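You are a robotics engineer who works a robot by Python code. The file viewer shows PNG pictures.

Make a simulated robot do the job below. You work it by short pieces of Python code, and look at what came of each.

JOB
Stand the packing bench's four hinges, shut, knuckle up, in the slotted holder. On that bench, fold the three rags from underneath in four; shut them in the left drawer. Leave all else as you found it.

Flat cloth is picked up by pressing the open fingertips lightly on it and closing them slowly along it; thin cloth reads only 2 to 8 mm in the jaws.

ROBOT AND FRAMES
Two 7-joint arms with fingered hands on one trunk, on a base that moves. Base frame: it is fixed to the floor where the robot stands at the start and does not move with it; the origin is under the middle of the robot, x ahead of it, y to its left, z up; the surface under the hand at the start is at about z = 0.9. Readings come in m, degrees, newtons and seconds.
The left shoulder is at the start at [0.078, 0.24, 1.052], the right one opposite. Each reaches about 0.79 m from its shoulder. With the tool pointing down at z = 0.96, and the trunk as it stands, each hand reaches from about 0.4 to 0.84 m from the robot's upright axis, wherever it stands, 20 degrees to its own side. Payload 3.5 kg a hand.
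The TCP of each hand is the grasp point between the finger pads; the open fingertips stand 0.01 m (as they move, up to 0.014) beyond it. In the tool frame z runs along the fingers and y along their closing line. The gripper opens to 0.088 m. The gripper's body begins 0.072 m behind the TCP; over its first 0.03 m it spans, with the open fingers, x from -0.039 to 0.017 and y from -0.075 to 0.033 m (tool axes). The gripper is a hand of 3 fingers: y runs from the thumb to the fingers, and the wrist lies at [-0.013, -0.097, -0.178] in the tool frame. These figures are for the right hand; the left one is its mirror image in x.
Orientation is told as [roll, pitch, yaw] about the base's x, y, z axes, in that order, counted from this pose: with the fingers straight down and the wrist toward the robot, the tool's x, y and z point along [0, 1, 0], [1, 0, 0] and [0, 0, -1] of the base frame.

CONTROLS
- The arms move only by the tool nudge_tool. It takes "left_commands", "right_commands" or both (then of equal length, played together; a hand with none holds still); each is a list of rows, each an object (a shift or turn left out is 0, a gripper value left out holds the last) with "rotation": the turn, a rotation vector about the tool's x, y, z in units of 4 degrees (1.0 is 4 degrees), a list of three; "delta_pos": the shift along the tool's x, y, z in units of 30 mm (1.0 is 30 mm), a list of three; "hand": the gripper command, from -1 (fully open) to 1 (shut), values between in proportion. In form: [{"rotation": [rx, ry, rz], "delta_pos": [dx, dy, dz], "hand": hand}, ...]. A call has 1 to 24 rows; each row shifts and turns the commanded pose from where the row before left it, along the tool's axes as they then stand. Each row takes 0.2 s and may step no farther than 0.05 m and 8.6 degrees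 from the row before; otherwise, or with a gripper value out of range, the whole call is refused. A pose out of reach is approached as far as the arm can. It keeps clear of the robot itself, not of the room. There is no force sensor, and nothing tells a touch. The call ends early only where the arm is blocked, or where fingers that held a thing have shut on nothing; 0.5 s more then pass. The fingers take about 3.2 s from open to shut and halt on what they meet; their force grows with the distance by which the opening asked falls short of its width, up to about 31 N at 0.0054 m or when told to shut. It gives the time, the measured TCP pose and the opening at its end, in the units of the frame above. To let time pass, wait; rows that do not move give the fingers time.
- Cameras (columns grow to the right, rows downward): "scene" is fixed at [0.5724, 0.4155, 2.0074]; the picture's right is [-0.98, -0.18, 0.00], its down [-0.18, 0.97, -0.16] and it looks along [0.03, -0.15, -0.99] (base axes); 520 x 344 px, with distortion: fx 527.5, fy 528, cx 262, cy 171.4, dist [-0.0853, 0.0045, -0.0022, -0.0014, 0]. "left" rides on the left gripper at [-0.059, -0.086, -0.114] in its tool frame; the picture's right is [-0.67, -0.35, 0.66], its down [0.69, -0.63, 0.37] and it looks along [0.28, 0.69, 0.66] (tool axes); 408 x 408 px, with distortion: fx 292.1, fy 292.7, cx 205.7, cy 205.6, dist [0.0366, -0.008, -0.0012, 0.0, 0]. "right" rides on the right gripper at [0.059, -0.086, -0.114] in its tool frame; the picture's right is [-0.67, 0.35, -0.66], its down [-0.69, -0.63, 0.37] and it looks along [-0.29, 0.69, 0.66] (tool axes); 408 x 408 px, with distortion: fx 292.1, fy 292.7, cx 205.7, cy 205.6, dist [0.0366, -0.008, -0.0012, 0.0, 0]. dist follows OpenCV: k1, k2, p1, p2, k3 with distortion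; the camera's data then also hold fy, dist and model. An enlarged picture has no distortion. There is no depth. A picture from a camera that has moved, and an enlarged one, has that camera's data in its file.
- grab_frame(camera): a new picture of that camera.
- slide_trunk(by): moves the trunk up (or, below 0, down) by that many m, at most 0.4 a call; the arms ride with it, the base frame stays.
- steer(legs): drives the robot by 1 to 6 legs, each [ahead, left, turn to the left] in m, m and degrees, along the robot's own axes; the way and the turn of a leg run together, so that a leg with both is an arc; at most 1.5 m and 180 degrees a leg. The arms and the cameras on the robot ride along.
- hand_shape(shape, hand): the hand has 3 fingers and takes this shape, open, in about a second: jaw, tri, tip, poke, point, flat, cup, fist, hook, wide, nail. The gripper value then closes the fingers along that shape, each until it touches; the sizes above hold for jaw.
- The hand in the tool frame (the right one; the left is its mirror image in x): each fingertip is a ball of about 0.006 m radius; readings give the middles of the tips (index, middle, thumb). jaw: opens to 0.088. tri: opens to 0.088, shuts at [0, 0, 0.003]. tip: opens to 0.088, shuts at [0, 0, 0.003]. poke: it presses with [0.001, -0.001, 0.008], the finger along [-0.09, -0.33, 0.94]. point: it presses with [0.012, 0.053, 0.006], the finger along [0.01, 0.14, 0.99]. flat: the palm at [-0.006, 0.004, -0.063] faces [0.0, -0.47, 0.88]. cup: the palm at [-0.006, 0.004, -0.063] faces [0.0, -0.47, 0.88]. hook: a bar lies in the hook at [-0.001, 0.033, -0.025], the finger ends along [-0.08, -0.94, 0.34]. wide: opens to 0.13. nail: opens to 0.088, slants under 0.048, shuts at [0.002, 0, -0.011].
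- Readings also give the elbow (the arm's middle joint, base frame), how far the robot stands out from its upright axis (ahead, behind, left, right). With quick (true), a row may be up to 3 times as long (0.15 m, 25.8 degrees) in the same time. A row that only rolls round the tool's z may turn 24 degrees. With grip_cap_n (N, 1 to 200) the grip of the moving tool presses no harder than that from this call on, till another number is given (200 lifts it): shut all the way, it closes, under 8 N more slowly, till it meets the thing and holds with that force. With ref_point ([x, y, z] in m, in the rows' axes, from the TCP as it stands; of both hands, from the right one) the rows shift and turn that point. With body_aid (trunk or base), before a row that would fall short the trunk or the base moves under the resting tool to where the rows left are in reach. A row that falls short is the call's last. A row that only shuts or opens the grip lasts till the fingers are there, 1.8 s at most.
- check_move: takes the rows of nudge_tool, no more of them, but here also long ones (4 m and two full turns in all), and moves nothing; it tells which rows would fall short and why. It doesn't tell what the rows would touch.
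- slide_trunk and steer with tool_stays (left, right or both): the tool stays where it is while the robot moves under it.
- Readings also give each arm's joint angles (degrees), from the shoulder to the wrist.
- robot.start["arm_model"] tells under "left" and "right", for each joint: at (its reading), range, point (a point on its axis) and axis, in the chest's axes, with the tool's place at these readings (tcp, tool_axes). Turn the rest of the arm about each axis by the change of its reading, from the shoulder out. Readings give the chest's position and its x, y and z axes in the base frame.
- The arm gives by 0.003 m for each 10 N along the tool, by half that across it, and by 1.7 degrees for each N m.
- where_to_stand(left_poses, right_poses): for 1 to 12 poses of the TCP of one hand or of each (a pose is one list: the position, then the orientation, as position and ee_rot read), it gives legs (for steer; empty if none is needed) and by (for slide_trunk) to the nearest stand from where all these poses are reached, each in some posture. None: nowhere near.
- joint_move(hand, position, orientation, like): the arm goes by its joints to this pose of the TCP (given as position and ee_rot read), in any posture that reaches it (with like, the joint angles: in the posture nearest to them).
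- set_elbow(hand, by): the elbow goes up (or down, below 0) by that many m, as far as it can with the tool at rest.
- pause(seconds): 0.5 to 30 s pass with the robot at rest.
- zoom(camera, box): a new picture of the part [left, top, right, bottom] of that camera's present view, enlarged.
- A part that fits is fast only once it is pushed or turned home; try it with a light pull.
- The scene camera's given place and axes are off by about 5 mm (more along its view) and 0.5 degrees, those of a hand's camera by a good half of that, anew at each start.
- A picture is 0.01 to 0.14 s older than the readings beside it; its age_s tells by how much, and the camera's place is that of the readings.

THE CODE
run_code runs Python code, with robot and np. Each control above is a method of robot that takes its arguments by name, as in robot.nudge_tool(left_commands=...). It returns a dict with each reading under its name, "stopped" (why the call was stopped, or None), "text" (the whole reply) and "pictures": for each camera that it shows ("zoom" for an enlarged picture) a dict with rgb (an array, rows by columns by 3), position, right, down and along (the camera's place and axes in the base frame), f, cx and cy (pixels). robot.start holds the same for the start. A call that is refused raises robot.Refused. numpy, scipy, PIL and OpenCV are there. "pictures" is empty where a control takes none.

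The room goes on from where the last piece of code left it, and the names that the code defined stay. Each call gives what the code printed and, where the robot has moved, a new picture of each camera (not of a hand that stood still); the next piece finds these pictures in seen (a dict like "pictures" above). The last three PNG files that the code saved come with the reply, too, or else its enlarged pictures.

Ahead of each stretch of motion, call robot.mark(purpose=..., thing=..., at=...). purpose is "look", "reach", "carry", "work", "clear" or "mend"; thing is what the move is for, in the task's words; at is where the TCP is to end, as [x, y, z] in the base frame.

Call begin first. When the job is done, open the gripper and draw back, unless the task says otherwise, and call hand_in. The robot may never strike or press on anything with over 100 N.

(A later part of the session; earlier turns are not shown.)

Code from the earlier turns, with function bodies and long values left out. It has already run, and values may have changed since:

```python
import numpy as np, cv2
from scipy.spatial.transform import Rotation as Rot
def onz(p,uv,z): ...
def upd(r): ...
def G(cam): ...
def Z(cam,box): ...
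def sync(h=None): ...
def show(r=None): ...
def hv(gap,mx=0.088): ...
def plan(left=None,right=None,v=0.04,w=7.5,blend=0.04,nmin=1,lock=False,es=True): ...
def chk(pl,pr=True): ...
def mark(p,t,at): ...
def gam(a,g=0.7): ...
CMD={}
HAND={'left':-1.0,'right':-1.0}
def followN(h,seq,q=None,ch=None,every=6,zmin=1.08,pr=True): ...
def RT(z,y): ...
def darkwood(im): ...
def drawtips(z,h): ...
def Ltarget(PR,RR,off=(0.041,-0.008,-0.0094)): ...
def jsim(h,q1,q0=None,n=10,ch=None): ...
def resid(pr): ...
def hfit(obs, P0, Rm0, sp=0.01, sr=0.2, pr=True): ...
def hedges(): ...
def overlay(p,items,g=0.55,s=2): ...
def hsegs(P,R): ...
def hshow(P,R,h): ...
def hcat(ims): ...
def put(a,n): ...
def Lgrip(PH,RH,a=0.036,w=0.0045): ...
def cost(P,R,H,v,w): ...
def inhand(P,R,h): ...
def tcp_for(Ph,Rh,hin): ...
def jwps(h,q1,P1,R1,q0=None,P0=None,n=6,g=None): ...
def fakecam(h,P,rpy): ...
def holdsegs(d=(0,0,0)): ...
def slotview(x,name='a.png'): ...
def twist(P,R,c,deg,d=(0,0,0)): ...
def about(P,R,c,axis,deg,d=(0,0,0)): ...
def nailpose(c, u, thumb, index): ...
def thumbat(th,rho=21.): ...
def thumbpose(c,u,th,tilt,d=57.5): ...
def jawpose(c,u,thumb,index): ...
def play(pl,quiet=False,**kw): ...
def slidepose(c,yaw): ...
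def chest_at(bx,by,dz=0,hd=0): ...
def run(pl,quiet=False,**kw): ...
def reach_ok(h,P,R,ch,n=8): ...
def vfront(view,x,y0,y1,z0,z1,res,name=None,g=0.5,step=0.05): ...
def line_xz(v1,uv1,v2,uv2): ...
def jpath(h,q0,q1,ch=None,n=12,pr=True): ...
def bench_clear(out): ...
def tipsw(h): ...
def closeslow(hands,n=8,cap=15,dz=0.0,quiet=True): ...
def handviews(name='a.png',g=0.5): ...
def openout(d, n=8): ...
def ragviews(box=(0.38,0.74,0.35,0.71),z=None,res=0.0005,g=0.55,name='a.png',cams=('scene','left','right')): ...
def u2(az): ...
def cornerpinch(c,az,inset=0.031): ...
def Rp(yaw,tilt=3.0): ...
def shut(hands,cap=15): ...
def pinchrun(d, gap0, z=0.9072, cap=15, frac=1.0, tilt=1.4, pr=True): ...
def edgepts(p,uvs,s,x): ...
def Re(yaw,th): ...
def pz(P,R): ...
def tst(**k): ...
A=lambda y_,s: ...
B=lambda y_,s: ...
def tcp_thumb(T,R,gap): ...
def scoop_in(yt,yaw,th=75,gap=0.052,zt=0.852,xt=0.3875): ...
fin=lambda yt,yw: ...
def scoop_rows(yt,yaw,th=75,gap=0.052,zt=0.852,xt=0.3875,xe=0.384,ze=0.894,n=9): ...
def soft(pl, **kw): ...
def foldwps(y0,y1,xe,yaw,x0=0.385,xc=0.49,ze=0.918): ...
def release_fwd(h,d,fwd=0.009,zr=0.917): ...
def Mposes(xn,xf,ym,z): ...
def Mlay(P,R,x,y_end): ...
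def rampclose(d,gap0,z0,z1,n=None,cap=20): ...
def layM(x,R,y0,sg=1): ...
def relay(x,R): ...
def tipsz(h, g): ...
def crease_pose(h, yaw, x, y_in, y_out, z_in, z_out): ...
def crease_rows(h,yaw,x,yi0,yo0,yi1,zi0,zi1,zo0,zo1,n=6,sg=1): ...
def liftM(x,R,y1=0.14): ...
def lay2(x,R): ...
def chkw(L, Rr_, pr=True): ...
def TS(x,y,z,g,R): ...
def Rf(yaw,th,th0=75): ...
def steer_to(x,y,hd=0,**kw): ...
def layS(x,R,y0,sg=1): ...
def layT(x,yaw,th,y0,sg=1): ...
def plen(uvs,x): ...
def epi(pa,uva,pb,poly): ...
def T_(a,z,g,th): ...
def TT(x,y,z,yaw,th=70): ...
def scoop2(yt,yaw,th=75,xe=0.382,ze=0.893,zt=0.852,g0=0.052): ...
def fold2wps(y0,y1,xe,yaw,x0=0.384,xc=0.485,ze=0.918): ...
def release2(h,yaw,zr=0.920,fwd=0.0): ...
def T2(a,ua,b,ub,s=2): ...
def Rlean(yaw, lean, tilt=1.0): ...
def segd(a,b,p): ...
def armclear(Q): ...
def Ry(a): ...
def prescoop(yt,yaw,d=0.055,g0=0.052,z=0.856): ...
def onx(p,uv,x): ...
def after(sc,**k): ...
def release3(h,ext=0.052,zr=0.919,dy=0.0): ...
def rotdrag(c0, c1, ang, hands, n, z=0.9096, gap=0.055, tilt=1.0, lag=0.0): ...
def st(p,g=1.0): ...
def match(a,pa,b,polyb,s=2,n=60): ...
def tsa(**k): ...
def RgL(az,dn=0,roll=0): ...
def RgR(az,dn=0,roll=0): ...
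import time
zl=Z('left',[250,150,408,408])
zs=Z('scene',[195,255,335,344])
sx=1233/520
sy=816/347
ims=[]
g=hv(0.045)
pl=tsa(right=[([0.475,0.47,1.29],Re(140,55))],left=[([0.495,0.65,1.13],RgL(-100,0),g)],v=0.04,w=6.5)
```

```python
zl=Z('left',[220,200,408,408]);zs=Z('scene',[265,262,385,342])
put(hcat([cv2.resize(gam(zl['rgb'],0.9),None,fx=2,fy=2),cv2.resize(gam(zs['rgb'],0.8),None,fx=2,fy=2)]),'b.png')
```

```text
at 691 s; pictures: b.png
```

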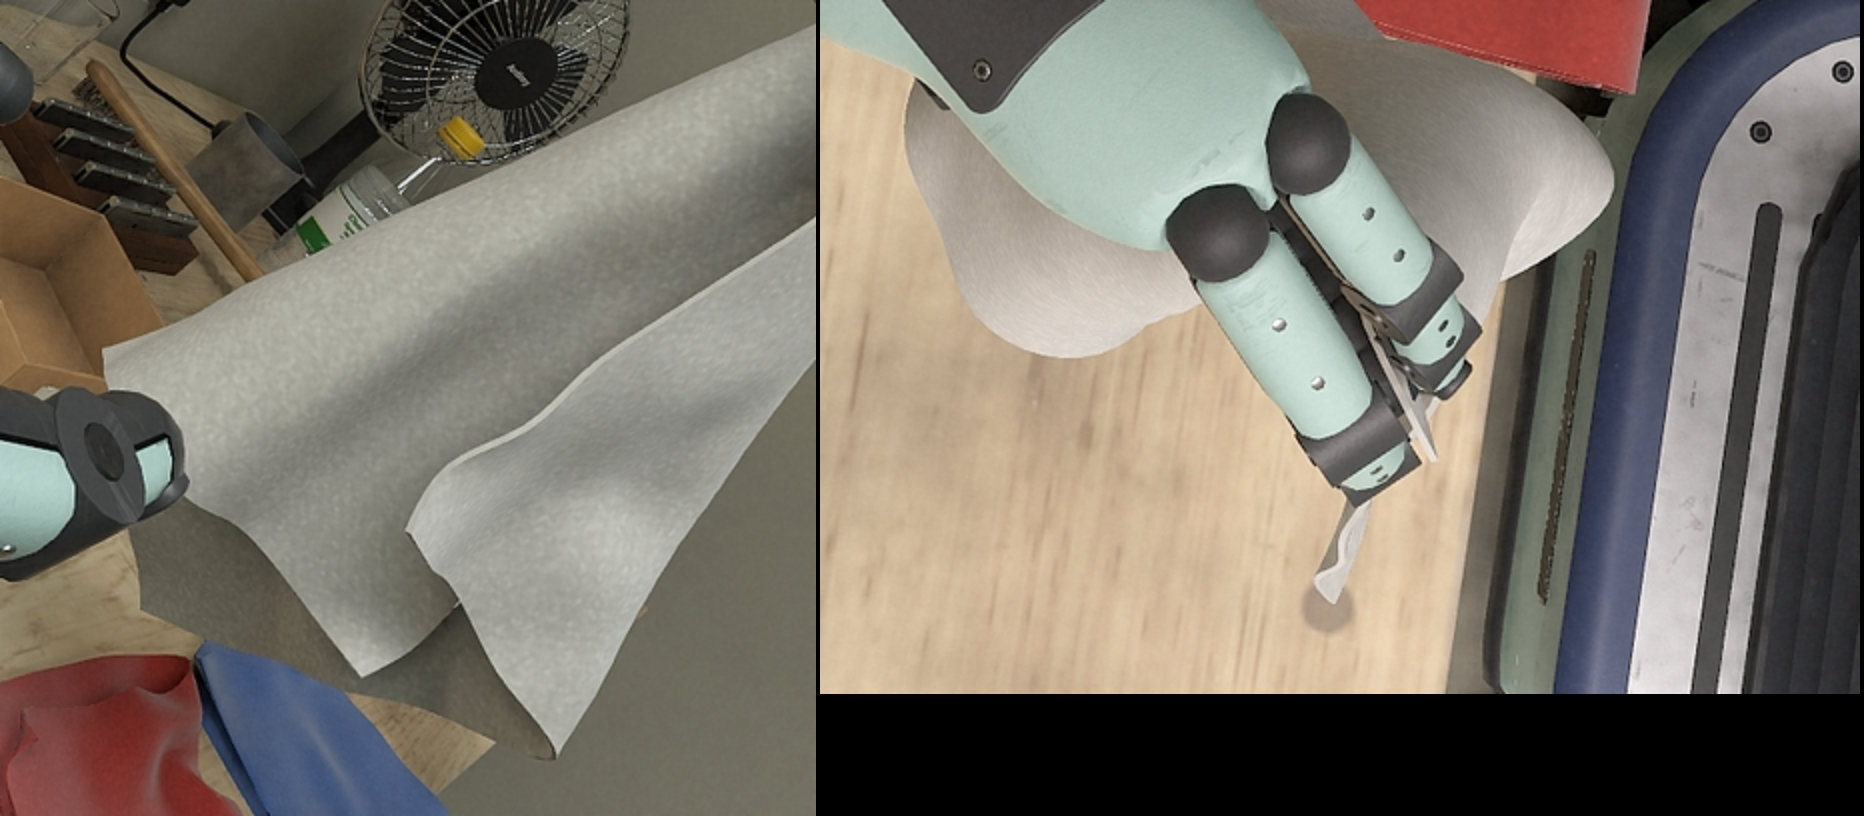

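```python
print('R',T2(zl,(407,530),zs,(1333-820,603),2))
print('e1',T2(zl,(455,462),zs,(1318-820,580),2))
print('e2',T2(zl,(525,430),zs,(1345-820,548),2))
print('bulge',T2(zl,(556,757),zs,(1612-820,180),2))
upd(robot.pause(seconds=1.5))
zl2=Z('left',[220,200,408,408]);zs2=Z('scene',[265,262,385,342])
put(hcat([cv2.resize(gam(zl2['rgb'],0.9),None,fx=2,fy=2),cv2.resize(gam(zs2['rgb'],0.8),None,fx=2,fy=2)]),'b.png');show()
```

```text
R (array([0.4538, 0.5282, 1.1123]), 0.8)
e1 (array([0.4591, 0.5227, 1.1268]), 0.7)
e2 (array([0.4571, 0.5145, 1.1402]), 1.0)
bulge (array([0.4064, 0.4401, 1.0817]), 0.5)
t 692.6 stopped: None base [0.0199, 0.5623, 0.3] trunk [-0.341, 0.114]
  left [0.4937, 0.6497, 1.1303] [-89.8, 0.0, -10.0] gap 0.0437 jaw q [30.3, 50.7, -33.8, 103.8, 139.4, -26.7, 22.9] elb [0.194, 1.009, 1.105] | off mm [-1.3 -0.3  0.3] deg 0.2
  right [0.4755, 0.4696, 1.2899] [-0.4, -54.9, 139.5] gap 0.0002 jaw q [88.3, 33.6, -66.1, 37.3, -72.4, 162.4, 23.3] elb [0.356, 0.271, 1.294] | off mm [ 0.5 -0.4 -0.1] deg 0.9
at 693 s; pictures: scene, b.png
```

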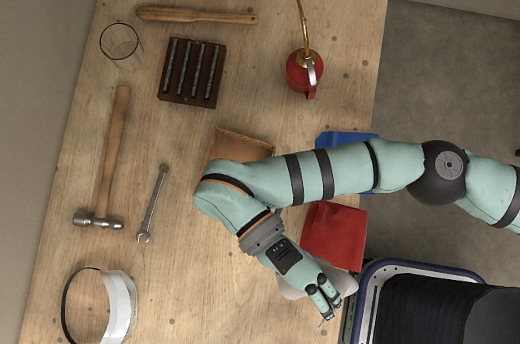

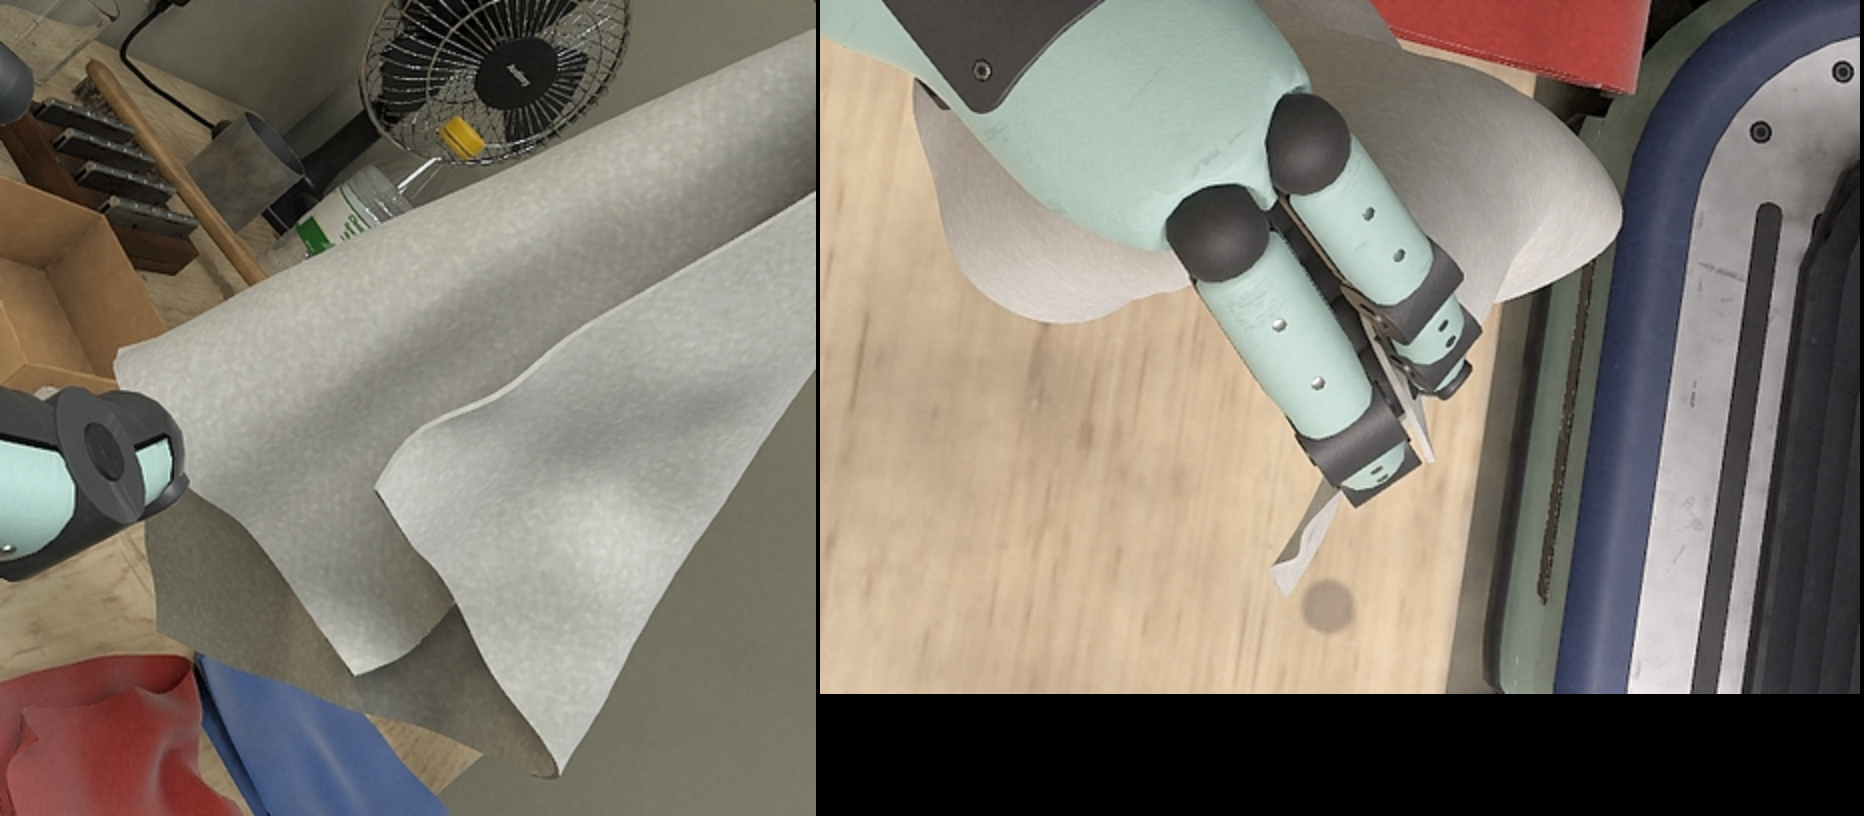

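```python
Rl=RgL(-105,4);Pg=np.array([0.4545,0.507,1.121]);g=hv(0.045)
pl=tsa(left=[(Pg-Rl[:,2]*0.06,Rl,g),(Pg,Rl,g)],v=0.025,w=7,blend=0.02)
mark('reach','white rag',list(Pg))
r=soft(pl)
zl=Z('left',[130,130,400,400]);zs=Z('scene',[265,262,385,342])
put(hcat([cv2.resize(gam(zl['rgb'],0.9),None,fx=2,fy=2),cv2.resize(gam(zs['rgb'],0.8),None,fx=2,fy=2)]),'b.png')
```

```text
8 every row is in reach
left gap 0.0437 tips [[-4.8, 27.6, 2.6], [10.4, 28.0, 4.1], [1.2, -28.3, 2.5]] [0.4534 0.5066 1.1208] off [-1.1 -0.4 -0.2] q [54.5, 46.4, -67.1, 108.2, 119.4, 3.3, 32.1]
at 695 s; pictures: scene, left, b.png
```

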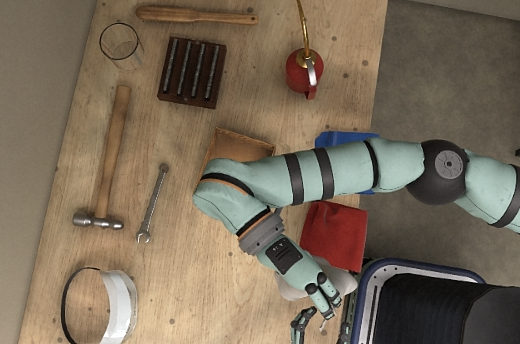

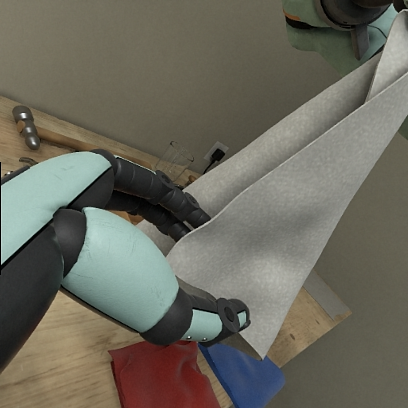

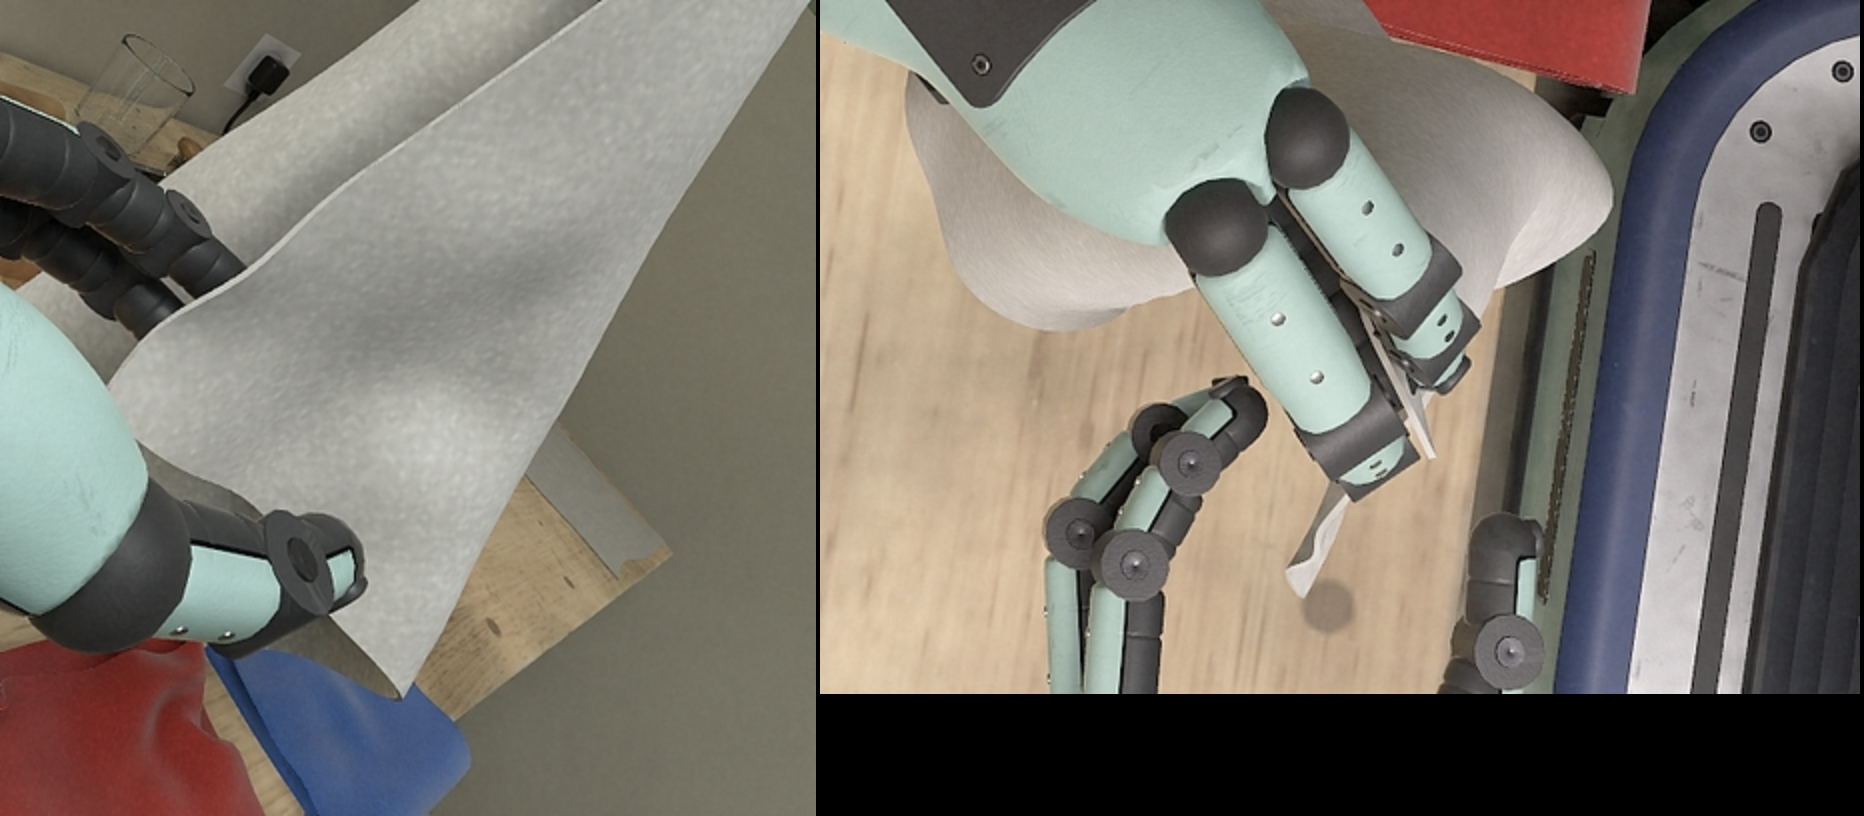

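```python
P,R=CMD['left'];P=P.copy()
s=[(P+np.array([0.005,-0.001,0.001])*min(1,(i+1)/4),R,hv(g_)) for i,g_ in enumerate((0.038,0.032,0.026,0.020,0.014,0.008,0.0))]
s+=[(s[-1][0],R,1.0)]*2
r=soft({'left':s},grip_cap_n=15)
zl=Z('left',[130,130,400,400]);zs=Z('scene',[265,262,385,342])
put(hcat([cv2.resize(gam(zl['rgb'],0.9),None,fx=2,fy=2),cv2.resize(gam(zs['rgb'],0.8),None,fx=2,fy=2)]),'b.png')
```

```text
left gap 0.0 tips [[-5.0, 3.7, 3.7], [7.0, -0.1, 4.5], [0.3, -3.5, 4.0]] [0.4587 0.5055 1.1213] off [-0.8 -0.5 -0.7] q [54.3, 45.6, -66.1, 107.0, 119.5, 1.9, 32.6]
at 699 s; pictures: scene, left, b.png
```

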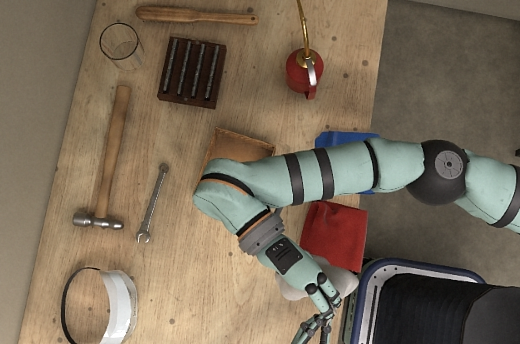

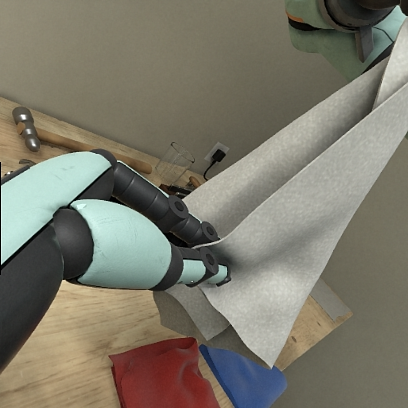

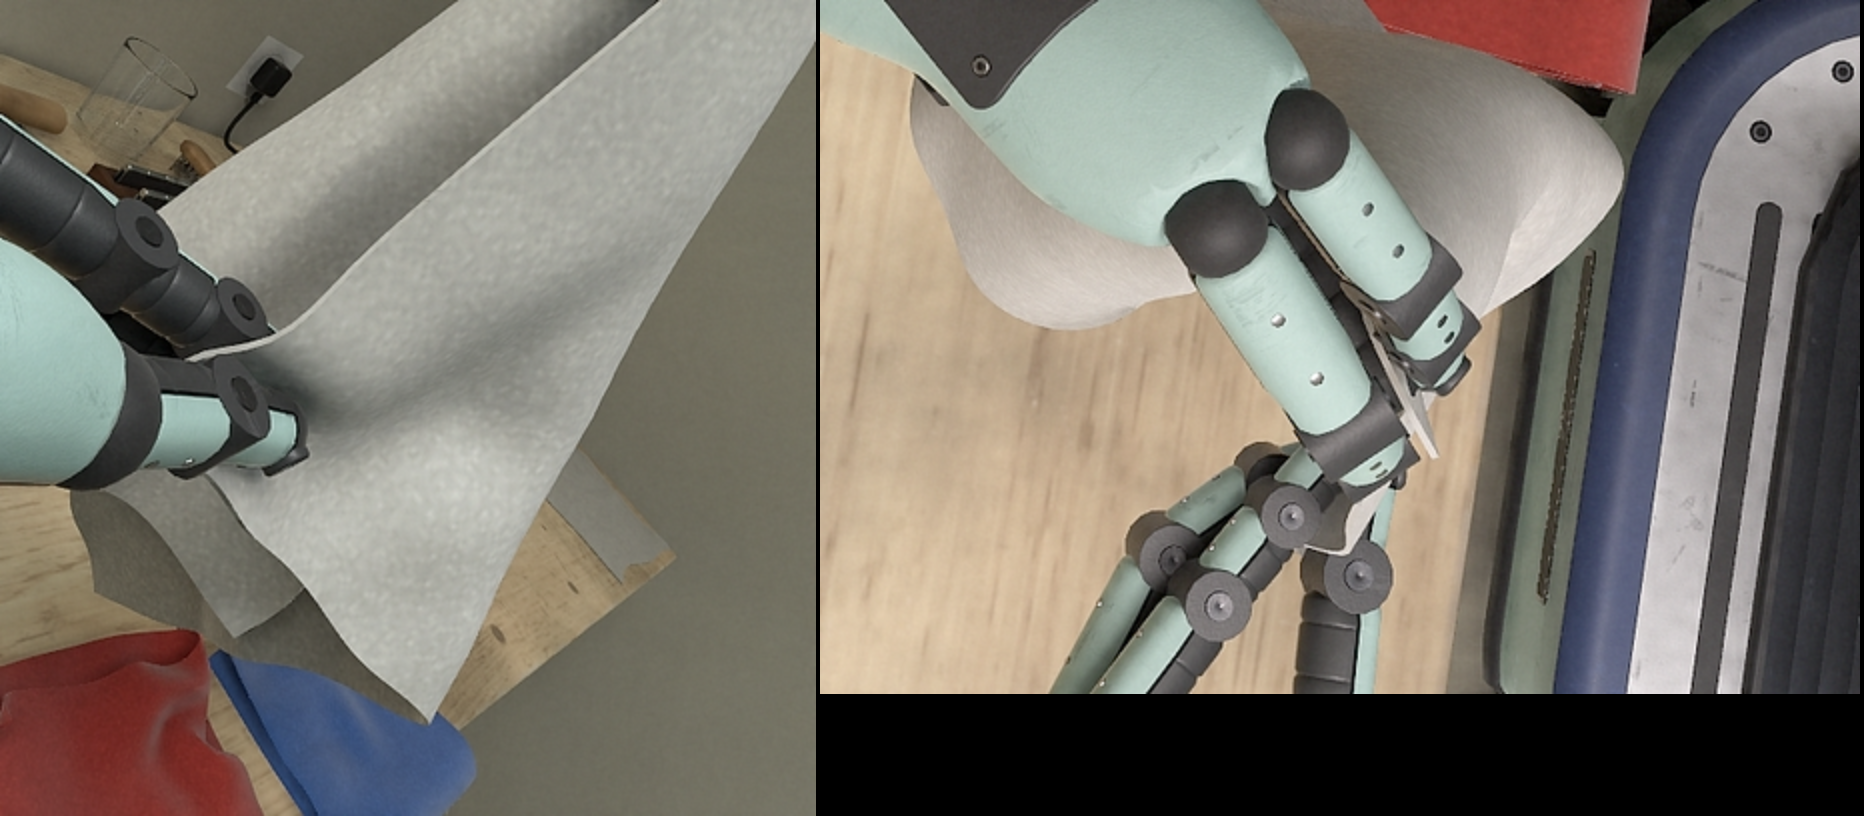

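```python
from scipy.spatial.transform import Slerp
def pairpath(PL1,RL1,PR1,RR1,n,d=None):
    PL0,RL0=CMD['left'];PR0,RR0=CMD['right'];PL1=np.array(PL1,float);PR1=np.array(PR1,float)
    v0,v1=PL0-PR0,PL1-PR1;d0,d1=np.linalg.norm(v0),np.linalg.norm(v1);ax=np.cross(v0,v1);an=np.arctan2(np.linalg.norm(ax),v0@v1);ax/=np.linalg.norm(ax)
    sL=Slerp([0,1],Rot.from_matrix([RL0,RL1]));sR=Slerp([0,1],Rot.from_matrix([RR0,RR1]));out={'left':[],'right':[]}
    for i in range(1,n+1):
        t=i/n;t=t*t*(3-2*t)*0.4+0.6*t;m=(PL0+PR0)/2*(1-t)+(PL1+PR1)/2*t
        v=Rot.from_rotvec(ax*an*t).apply(v0/d0)*(d0+(d1-d0)*min(1,3*t))
        out['left'].append((m+v/2,sL(t).as_matrix(),HAND['left']));out['right'].append((m-v/2,sR(t).as_matrix(),HAND['right']))
    return out
pl=pairpath([0.56,0.665,1.20],Rf(-15,15),[0.56,0.498,1.20],Re(90,15),16)
print(chk(pl,False)['text'])
for h in pl: followN(h,[(s[0],s[1]) for s in pl[h]],every=4)
```

```text
left hand would fall short: row 13, 14, 15, 16 (row 13: joint 3, 5 at its end (1 is at the shoulder); short by 0.006 m and 3.0 degrees; another posture of the arm reaches the last pose; with body_aid the robot looks for a place from which the rows are in reach)
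left fingertips at the last pose, as now bent (base frame): [[0.563, 0.657, 1.199], [0.561, 0.67, 1.195], [0.556, 0.663, 1.195]]
right fingertips at the last pose, as now bent (base frame): [[0.552, 0.498, 1.199], [0.568, 0.5, 1.2], [0.56, 0.497, 1.202]]
    3 [ 79.  58. -90. 111. 132.  12.  25.] err 0.0 elb [0.3  0.98 1.28] wr [0.42 0.74 1.18]
    7 [ 117.   58. -127.  114.  138.   19.   25.] err 0.0 elb [0.29 0.93 1.43] wr [0.42 0.76 1.25]
    11 [ 135.   50. -144.  112.  161.   17.    6.] err 0.0077 elb [0.26 0.88 1.5 ] wr [0.43 0.75 1.3 ]
    15 [ 135.   52. -144.  106.  161.   12.   -3.] err 0.0553 elb [0.26 0.89 1.49] wr [0.45 0.77 1.32]
    3 [ 93.  38. -81.  39. -52. 142.  36.] err 0.0 elb [0.35 0.26 1.32] wr [0.63 0.33 1.33]
    7 [ 96.  45. -86.  50. -41. 113.  57.] err 0.0 elb [0.34 0.22 1.34] wr [0.61 0.31 1.34]
    11 [ 106.   48. -106.   61.  -24.   86.   68.] err 0.0 elb [0.33 0.22 1.38] wr [0.59 0.33 1.35]
    15 [ 112.   47. -114.   68.  -19.   66.   80.] err 0.0 elb [0.32 0.23 1.4 ] wr [0.57 0.36 1.35]
at 702 s; pictures: scene
```

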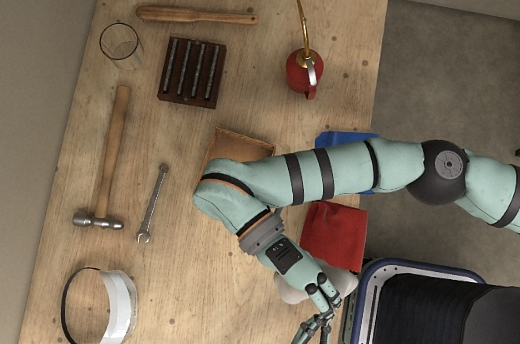

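```python
show()
for RL1,nm in [(Rf(-15,40),'Rf-15,40'),(Rf(-30,30),'Rf-30,30'),(Rf(-15,55),'Rf-15,55'),(Re(-45,20),'Re-45,20')]:
    for P in ([0.56,0.665,1.20],[0.62,0.665,1.19]):
        pl=pairpath(P,RL1,[P[0],0.498,P[2]],Re(90,15),18)
        print(nm,P,chk(pl,False)['text'].split('\n')[0][:150])
```

```text
t 699.1 stopped: None base [0.0199, 0.5623, 0.3] trunk [-0.341, 0.114]
  left [0.4587, 0.5055, 1.1213] [-86.0, -0.1, -14.9] gap 0.0 jaw q [54.3, 45.6, -66.1, 107.0, 119.5, 1.9, 32.6] elb [0.282, 0.959, 1.155] | off mm [-0.8 -0.5 -0.7] deg 0.1
  right [0.4757, 0.469, 1.2898] [-0.4, -54.9, 139.5] gap 0.0002 jaw q [88.3, 33.6, -66.1, 37.4, -72.3, 162.3, 23.4] elb [0.356, 0.27, 1.294] | off mm [ 0.7 -1.  -0.2] deg 0.9
Rf-15,40 [0.56, 0.665, 1.2] every row is in reach
Rf-15,40 [0.62, 0.665, 1.19] every row is in reach
Rf-30,30 [0.56, 0.665, 1.2] every row is in reach
Rf-30,30 [0.62, 0.665, 1.19] every row is in reach
Rf-15,55 [0.56, 0.665, 1.2] every row is in reach
Rf-15,55 [0.62, 0.665, 1.19] every row is in reach
Re-45,20 [0.56, 0.665, 1.2] every row is in reach
Re-45,20 [0.62, 0.665, 1.19] every row is in reach
at 702 s; pictures: scene
```

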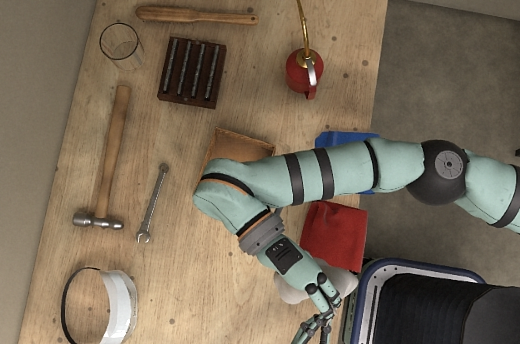

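```python
pl=pairpath([0.68,0.685,1.19],Rf(-15,42),[0.68,0.518,1.19],Ry(15)@Rp(85,3),20)
path=[(0.705,0.515,1.172,15),(0.66,0.513,1.143,12),(0.60,0.51,1.092,8),(0.52,0.505,1.012,3),(0.455,0.50,0.945,0),(0.425,0.50,0.919,0)]
lay={'left':[(np.array([x-0.02*i/5,y+0.167,z]),Rf(-15,42+4*i),1.0) for i,(x,y,z,a) in enumerate(path)],'right':[(np.array([x,y,z]),Ry(a)@Rp(85-3*i,3),1.0) for i,(x,y,z,a) in enumerate(path)]}
tot={h:pl[h][1::2]+lay[h] for h in pl}
print(chk(pl,False)['text'].split('\n')[0]);print(chk(tot,False)['text'].split('\n')[0])
```

```text
every row is in reach
right hand would fall short: row 11 (row 11: the arm is stretched; short by 0.025 m and 0.0 degrees; another posture of the arm reaches the last pose; with body_aid the robot looks for a place from which the rows are in reach)
at 702 s; pictures: scene
```

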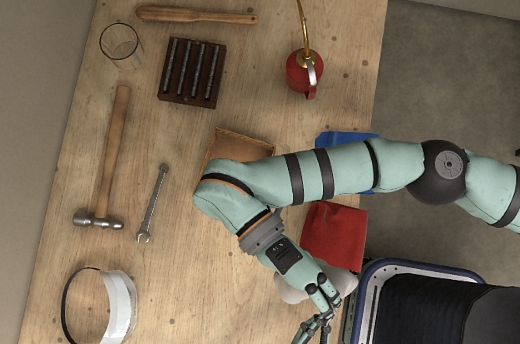

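```python
pl=pairpath([0.66,0.685,1.19],Rf(-15,42),[0.66,0.518,1.19],Ry(22)@Rp(78,3),20)
t=chk(pl,False)['text'].split('\n')[0];print(t);assert t.startswith('every')
mark('carry','white rag',[0.66,0.518,1.19])
r=soft(pl);show();time.sleep(3)
pL,pR=G('left'),G('right')
put(hcat([cv2.resize(gam(p['rgb'],0.9),None,fx=2,fy=2) for p in (pL,pR)]),'b.png')
```

```text
every row is in reach
left gap 0.0 tips [[-7.5, 2.3, 3.7], [7.0, -0.9, 4.2], [0.3, -3.5, 4.0]] [0.6597 0.6838 1.1902] off [-0.3 -1.2  0.2] q [121.6, 47.2, -135.7, 100.1, 161.4, 50.7, -37.3]
right gap 0.0005 tips [[6.2, 2.8, 2.0], [-10.1, 4.2, 1.1], [-1.8, 2.8, -0.5]] [0.659  0.5148 1.1905] off [-1.  -3.2  0.5] q [91.3, 40.6, -69.9, 63.2, -87.4, 57.0, 116.1]
t 706.5 stopped: None base [0.0199, 0.5623, 0.3] trunk [-0.341, 0.114]
  left [0.6597, 0.6838, 1.1902] [-10.9, -42.3, -5.3] gap 0.0 jaw q [121.6, 47.2, -135.7, 100.1, 161.4, 50.7, -37.3] elb [0.303, 0.883, 1.442] | off mm [-0.3 -1.2  0.2] deg 0.1
  right [0.659, 0.5148, 1.1905] [-22.1, -7.4, 79.5] gap 0.0005 jaw q [91.3, 40.6, -69.9, 63.2, -87.4, 57.0, 116.1] elb [0.347, 0.241, 1.317] | off mm [-1.  -3.2  0.5] deg 0.7
at 707 s; pictures: scene, right, left, b.png
```

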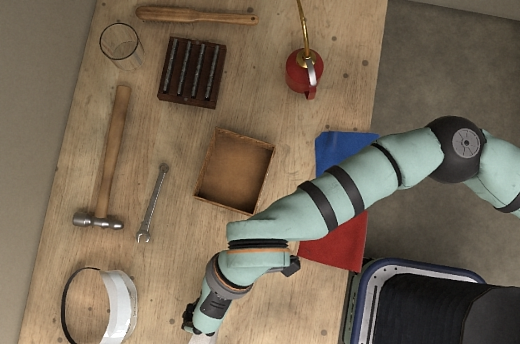

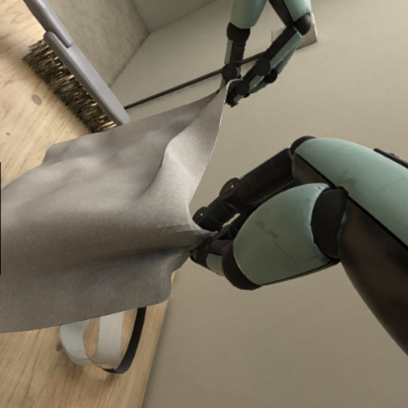

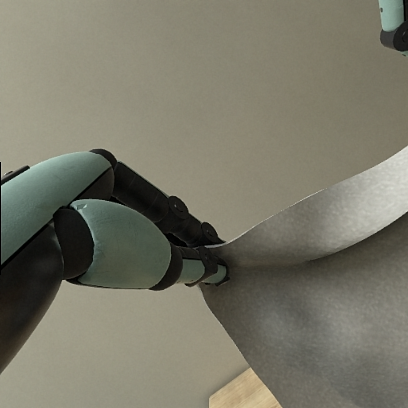

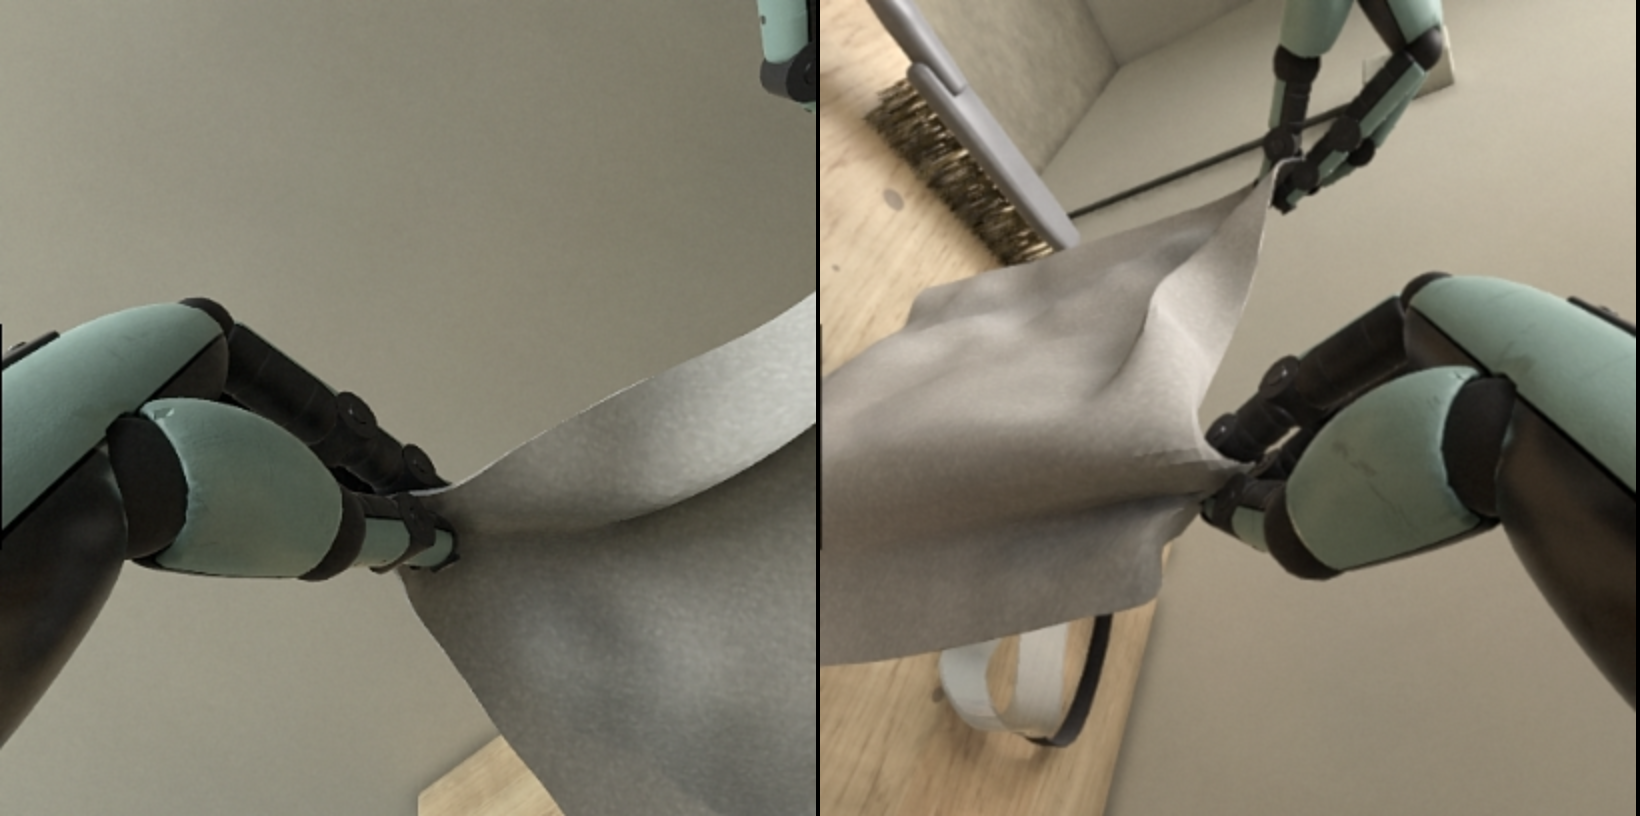

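```python
mark('carry','white rag',[0.66,0.518,1.19])
upd(robot.set_elbow(hand='left',by=-0.32));show()
upd(robot.set_elbow(hand='right',by=-0.17));show()
zr=Z('right',[0,200,240,408]);zs=Z('scene',[150,250,300,344])
put(hcat([cv2.resize(gam(zr['rgb'],0.8),None,fx=2,fy=2),cv2.resize(gam(zs['rgb'],0.8),None,fx=2,fy=2)]),'b.png')
```

```text
t 708.0 stopped: None base [0.0199, 0.5623, 0.3] trunk [-0.341, 0.114]
  left [0.6601, 0.6842, 1.1898] [-10.8, -42.3, -5.3] gap 0.0 jaw q [116.1, 51.4, -127.2, 100.2, 163.6, 50.1, -47.0] elb [0.304, 0.907, 1.423] | off mm [ 0.1 -0.8 -0.2] deg 0.2
  right [0.6593, 0.515, 1.1901] [-22.1, -7.4, 79.5] gap 0.0005 jaw q [91.1, 40.4, -69.9, 63.1, -87.3, 56.9, 115.9] elb [0.347, 0.242, 1.317] | off mm [-0.7 -3.   0.1] deg 0.7
t 709.7 stopped: None base [0.0199, 0.5623, 0.3] trunk [-0.341, 0.114]
  left [0.6596, 0.6844, 1.1901] [-10.9, -42.3, -5.3] gap 0.0 jaw q [116.0, 51.4, -127.2, 100.3, 163.4, 50.2, -46.9] elb [0.304, 0.907, 1.424] | off mm [-0.4 -0.6  0.1] deg 0.1
  right [0.6587, 0.5149, 1.1899] [-22.0, -7.5, 79.4] gap 0.0005 jaw q [71.6, 14.2, -6.4, 62.2, -158.7, 99.8, 93.9] elb [0.349, 0.323, 1.199] | off mm [-1.3 -3.1 -0.1] deg 0.7
at 710 s; pictures: scene, b.png
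```

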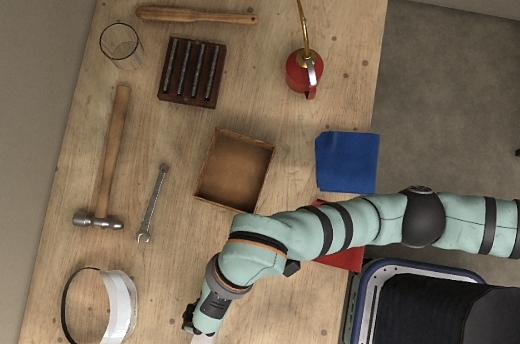

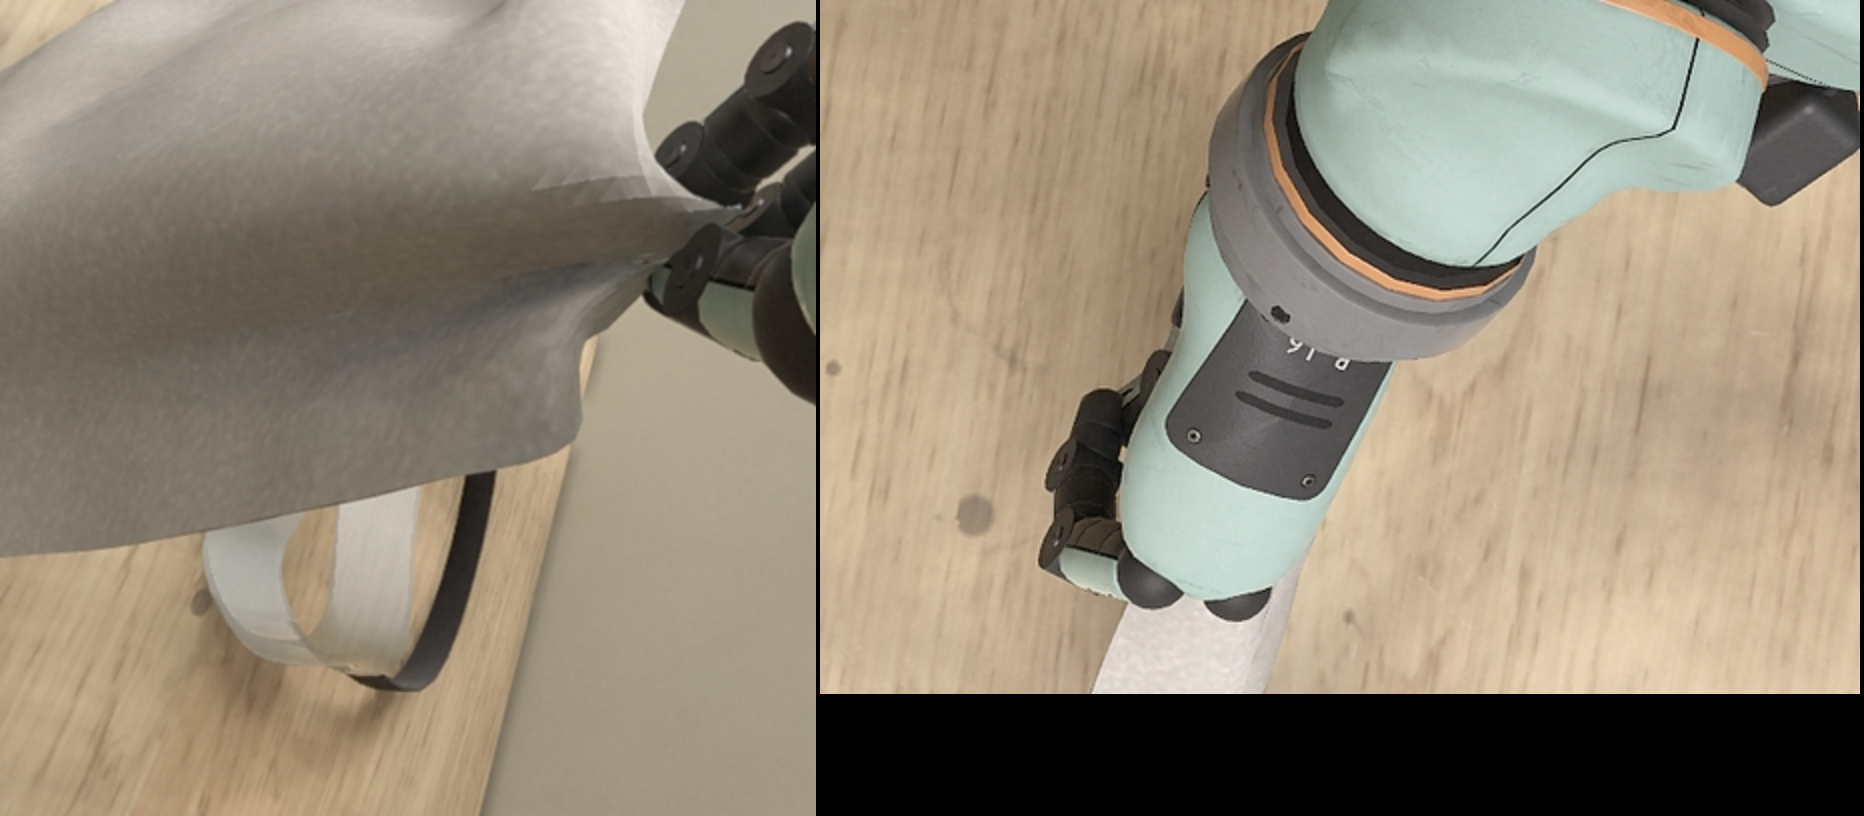

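```python
sync();CMD['right'][0]=np.array([0.66,0.518,1.19]);CMD['left'][0]=np.array([0.66,0.685,1.19])
def laypath(thL,yawR):
    path=[(0.70,0.516,1.180,24),(0.655,0.515,1.143,18),(0.595,0.514,1.092,12),(0.515,0.513,1.012,6),(0.445,0.513,0.945,2),(0.405,0.513,0.920,0),(0.380,0.513,0.913,0)]
    L=[([x,y+0.167,z-(0.005 if i==6 else 0)],Rf(-15,42+(thL-42)*i/6)) for i,(x,y,z,a) in enumerate(path)]
    R_=[([x,y,z],Ry(a)@Rp(78+(yawR-78)*i/6,3)) for i,(x,y,z,a) in enumerate(path)]
    return L,R_
for thL,yawR in [(60,70),(45,70),(30,60)]:
    L,R_=laypath(thL,yawR)
    pl=plan(left=L,right=R_,v=0.027,w=6,lock=True,blend=0.02)
    fw=foldwps(0.68,0.68,0.585,-15);fw=[(p,Re(-15,min(thL,th))) for (p,_),th in zip(fw,(68,42,18,-2,-12))]
    tot={'left':pl['left'][1::2]+[(np.array(p),R,1.0) for p,R in fw]}
    print(thL,yawR,len(pl['left']),chk(pl,False)['text'].split('\n')[0][:200]);print('   fold:',chk(tot,False)['text'].split('\n')[0][:200])
for h in pl: followN(h,[(s[0],s[1]) for s in pl[h]],every=4)
```

```text
60 70 18 every row is in reach
   fold: left hand would fall short: row 13, 14 (row 13: joint 3, 5 at its end (1 is at the shoulder); short by 0.058 m and 19.0 degrees; another posture of the arm reaches the last pose; with body_aid the rob
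45 70 18 every row is in reach
   fold: left hand would fall short: row 13, 14 (row 13: joint 3, 5 at its end (1 is at the shoulder); short by 0.057 m and 19.0 degrees; another posture of the arm reaches the last pose; with body_aid the rob
30 60 18 every row is in reach
   fold: left hand would fall short: row 13, 14 (row 13: joint 3, 5 at its end (1 is at the shoulder); short by 0.058 m and 19.0 degrees; another posture of the arm reaches the last pose; with body_aid the rob
    3 [ 109.   49. -126.  100.  159.   54.  -46.] err 0.0 elb [0.32 0.91 1.39] wr [0.47 0.75 1.21]
    7 [  96.   54. -118.  115.  149.   71.  -60.] err 0.0 elb [0.32 0.94 1.34] wr [0.39 0.74 1.14]
    11 [  79.   53. -115.  122.  134.   86.  -70.] err 0.0 elb [0.31 0.96 1.26] wr [0.32 0.74 1.07]
    15 [  64.   49. -116.  125.  119.   98.  -77.] err 0.0 elb [0.29 0.97 1.19] wr [0.24 0.74 1.01]
    17 [  61.   48. -117.  126.  116.  102.  -80.] err 0.0 elb [0.28 0.97 1.17] wr [0.21 0.74 1.01]
    3 [  68.   20.  -19.   63. -144.   90.  105.] err 0.0 elb [0.34 0.29 1.18] wr [0.58 0.41 1.3 ]
    7 [  56.   30.  -33.   85. -137.   82.  128.] err 0.0 elb [0.31 0.23 1.14] wr [0.52 0.41 1.23]
    11 [  47.   37.  -45.  100. -136.   72.  146.] err 0.0 elb [0.27 0.19 1.11] wr [0.45 0.41 1.16]
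    15 [  31.   36.  -45.  112. -151.   73.  156.] err 0.0 elb [0.21 0.18 1.06] wr [0.37 0.41 1.1 ]
    17 [  27.   36.  -47.  117. -159.   74.  162.] err 0.0 elb [0.19 0.17 1.04] wr [0.34 0.41 1.09]
at 710 s; pictures: scene
```

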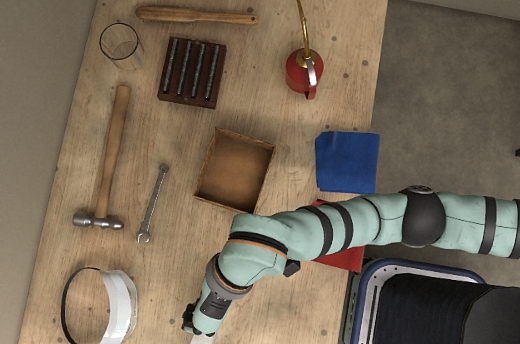

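```python
L,R_=laypath(68,66)
pl=tsa(left=L,right=R_,v=0.025,w=6,lock=True,blend=0.02)
mark('carry','white rag',[0.38,0.513,0.913])
r=soft(pl);show()
o=ragviews(box=(0.33,0.70,0.38,0.74),res=0.0006,cams=('scene','right'))
pL,pR=G('left'),G('right')
put(hcat([cv2.resize(gam(p['rgb'],0.9),None,fx=2,fy=2) for p in (pL,pR)]),'b.png')
```

```text
20 every row is in reach
left gap 0.0 tips [[-7.5, 2.3, 3.7], [6.9, -0.2, 3.2], [0.3, -3.5, 4.0]] [0.3789 0.6788 0.9079] off [-1.1 -1.2 -0.1] q [46.6, 37.3, -118.6, 102.6, 59.8, 132.2, -99.2]
right gap 0.0005 tips [[6.2, 2.8, 2.0], [-10.1, 4.2, 1.1], [-1.8, 2.8, -0.5]] [0.3777 0.5096 0.9143] off [-2.3 -3.4  1.3] q [20.4, 28.9, -36.2, 116.4, -158.8, 83.8, 142.5]
t 714.8 stopped: None base [0.0199, 0.5623, 0.3] trunk [-0.341, 0.114]
  left [0.3789, 0.6788, 0.9079] [-4.9, -68.2, -10.4] gap 0.0 jaw q [46.6, 37.3, -118.6, 102.6, 59.8, 132.2, -99.2] elb [0.248, 0.938, 1.086] | off mm [-1.1 -1.2 -0.1] deg 0.1
  right [0.3777, 0.5096, 0.9143] [0.1, -2.8, 65.8] gap 0.0005 jaw q [20.4, 28.9, -36.2, 116.4, -158.8, 83.8, 142.5] elb [0.162, 0.198, 1.015] | off mm [-2.3 -3.4  1.3] deg 0.3
at 715 s; pictures: scene, right, left, a.png, b.png
```

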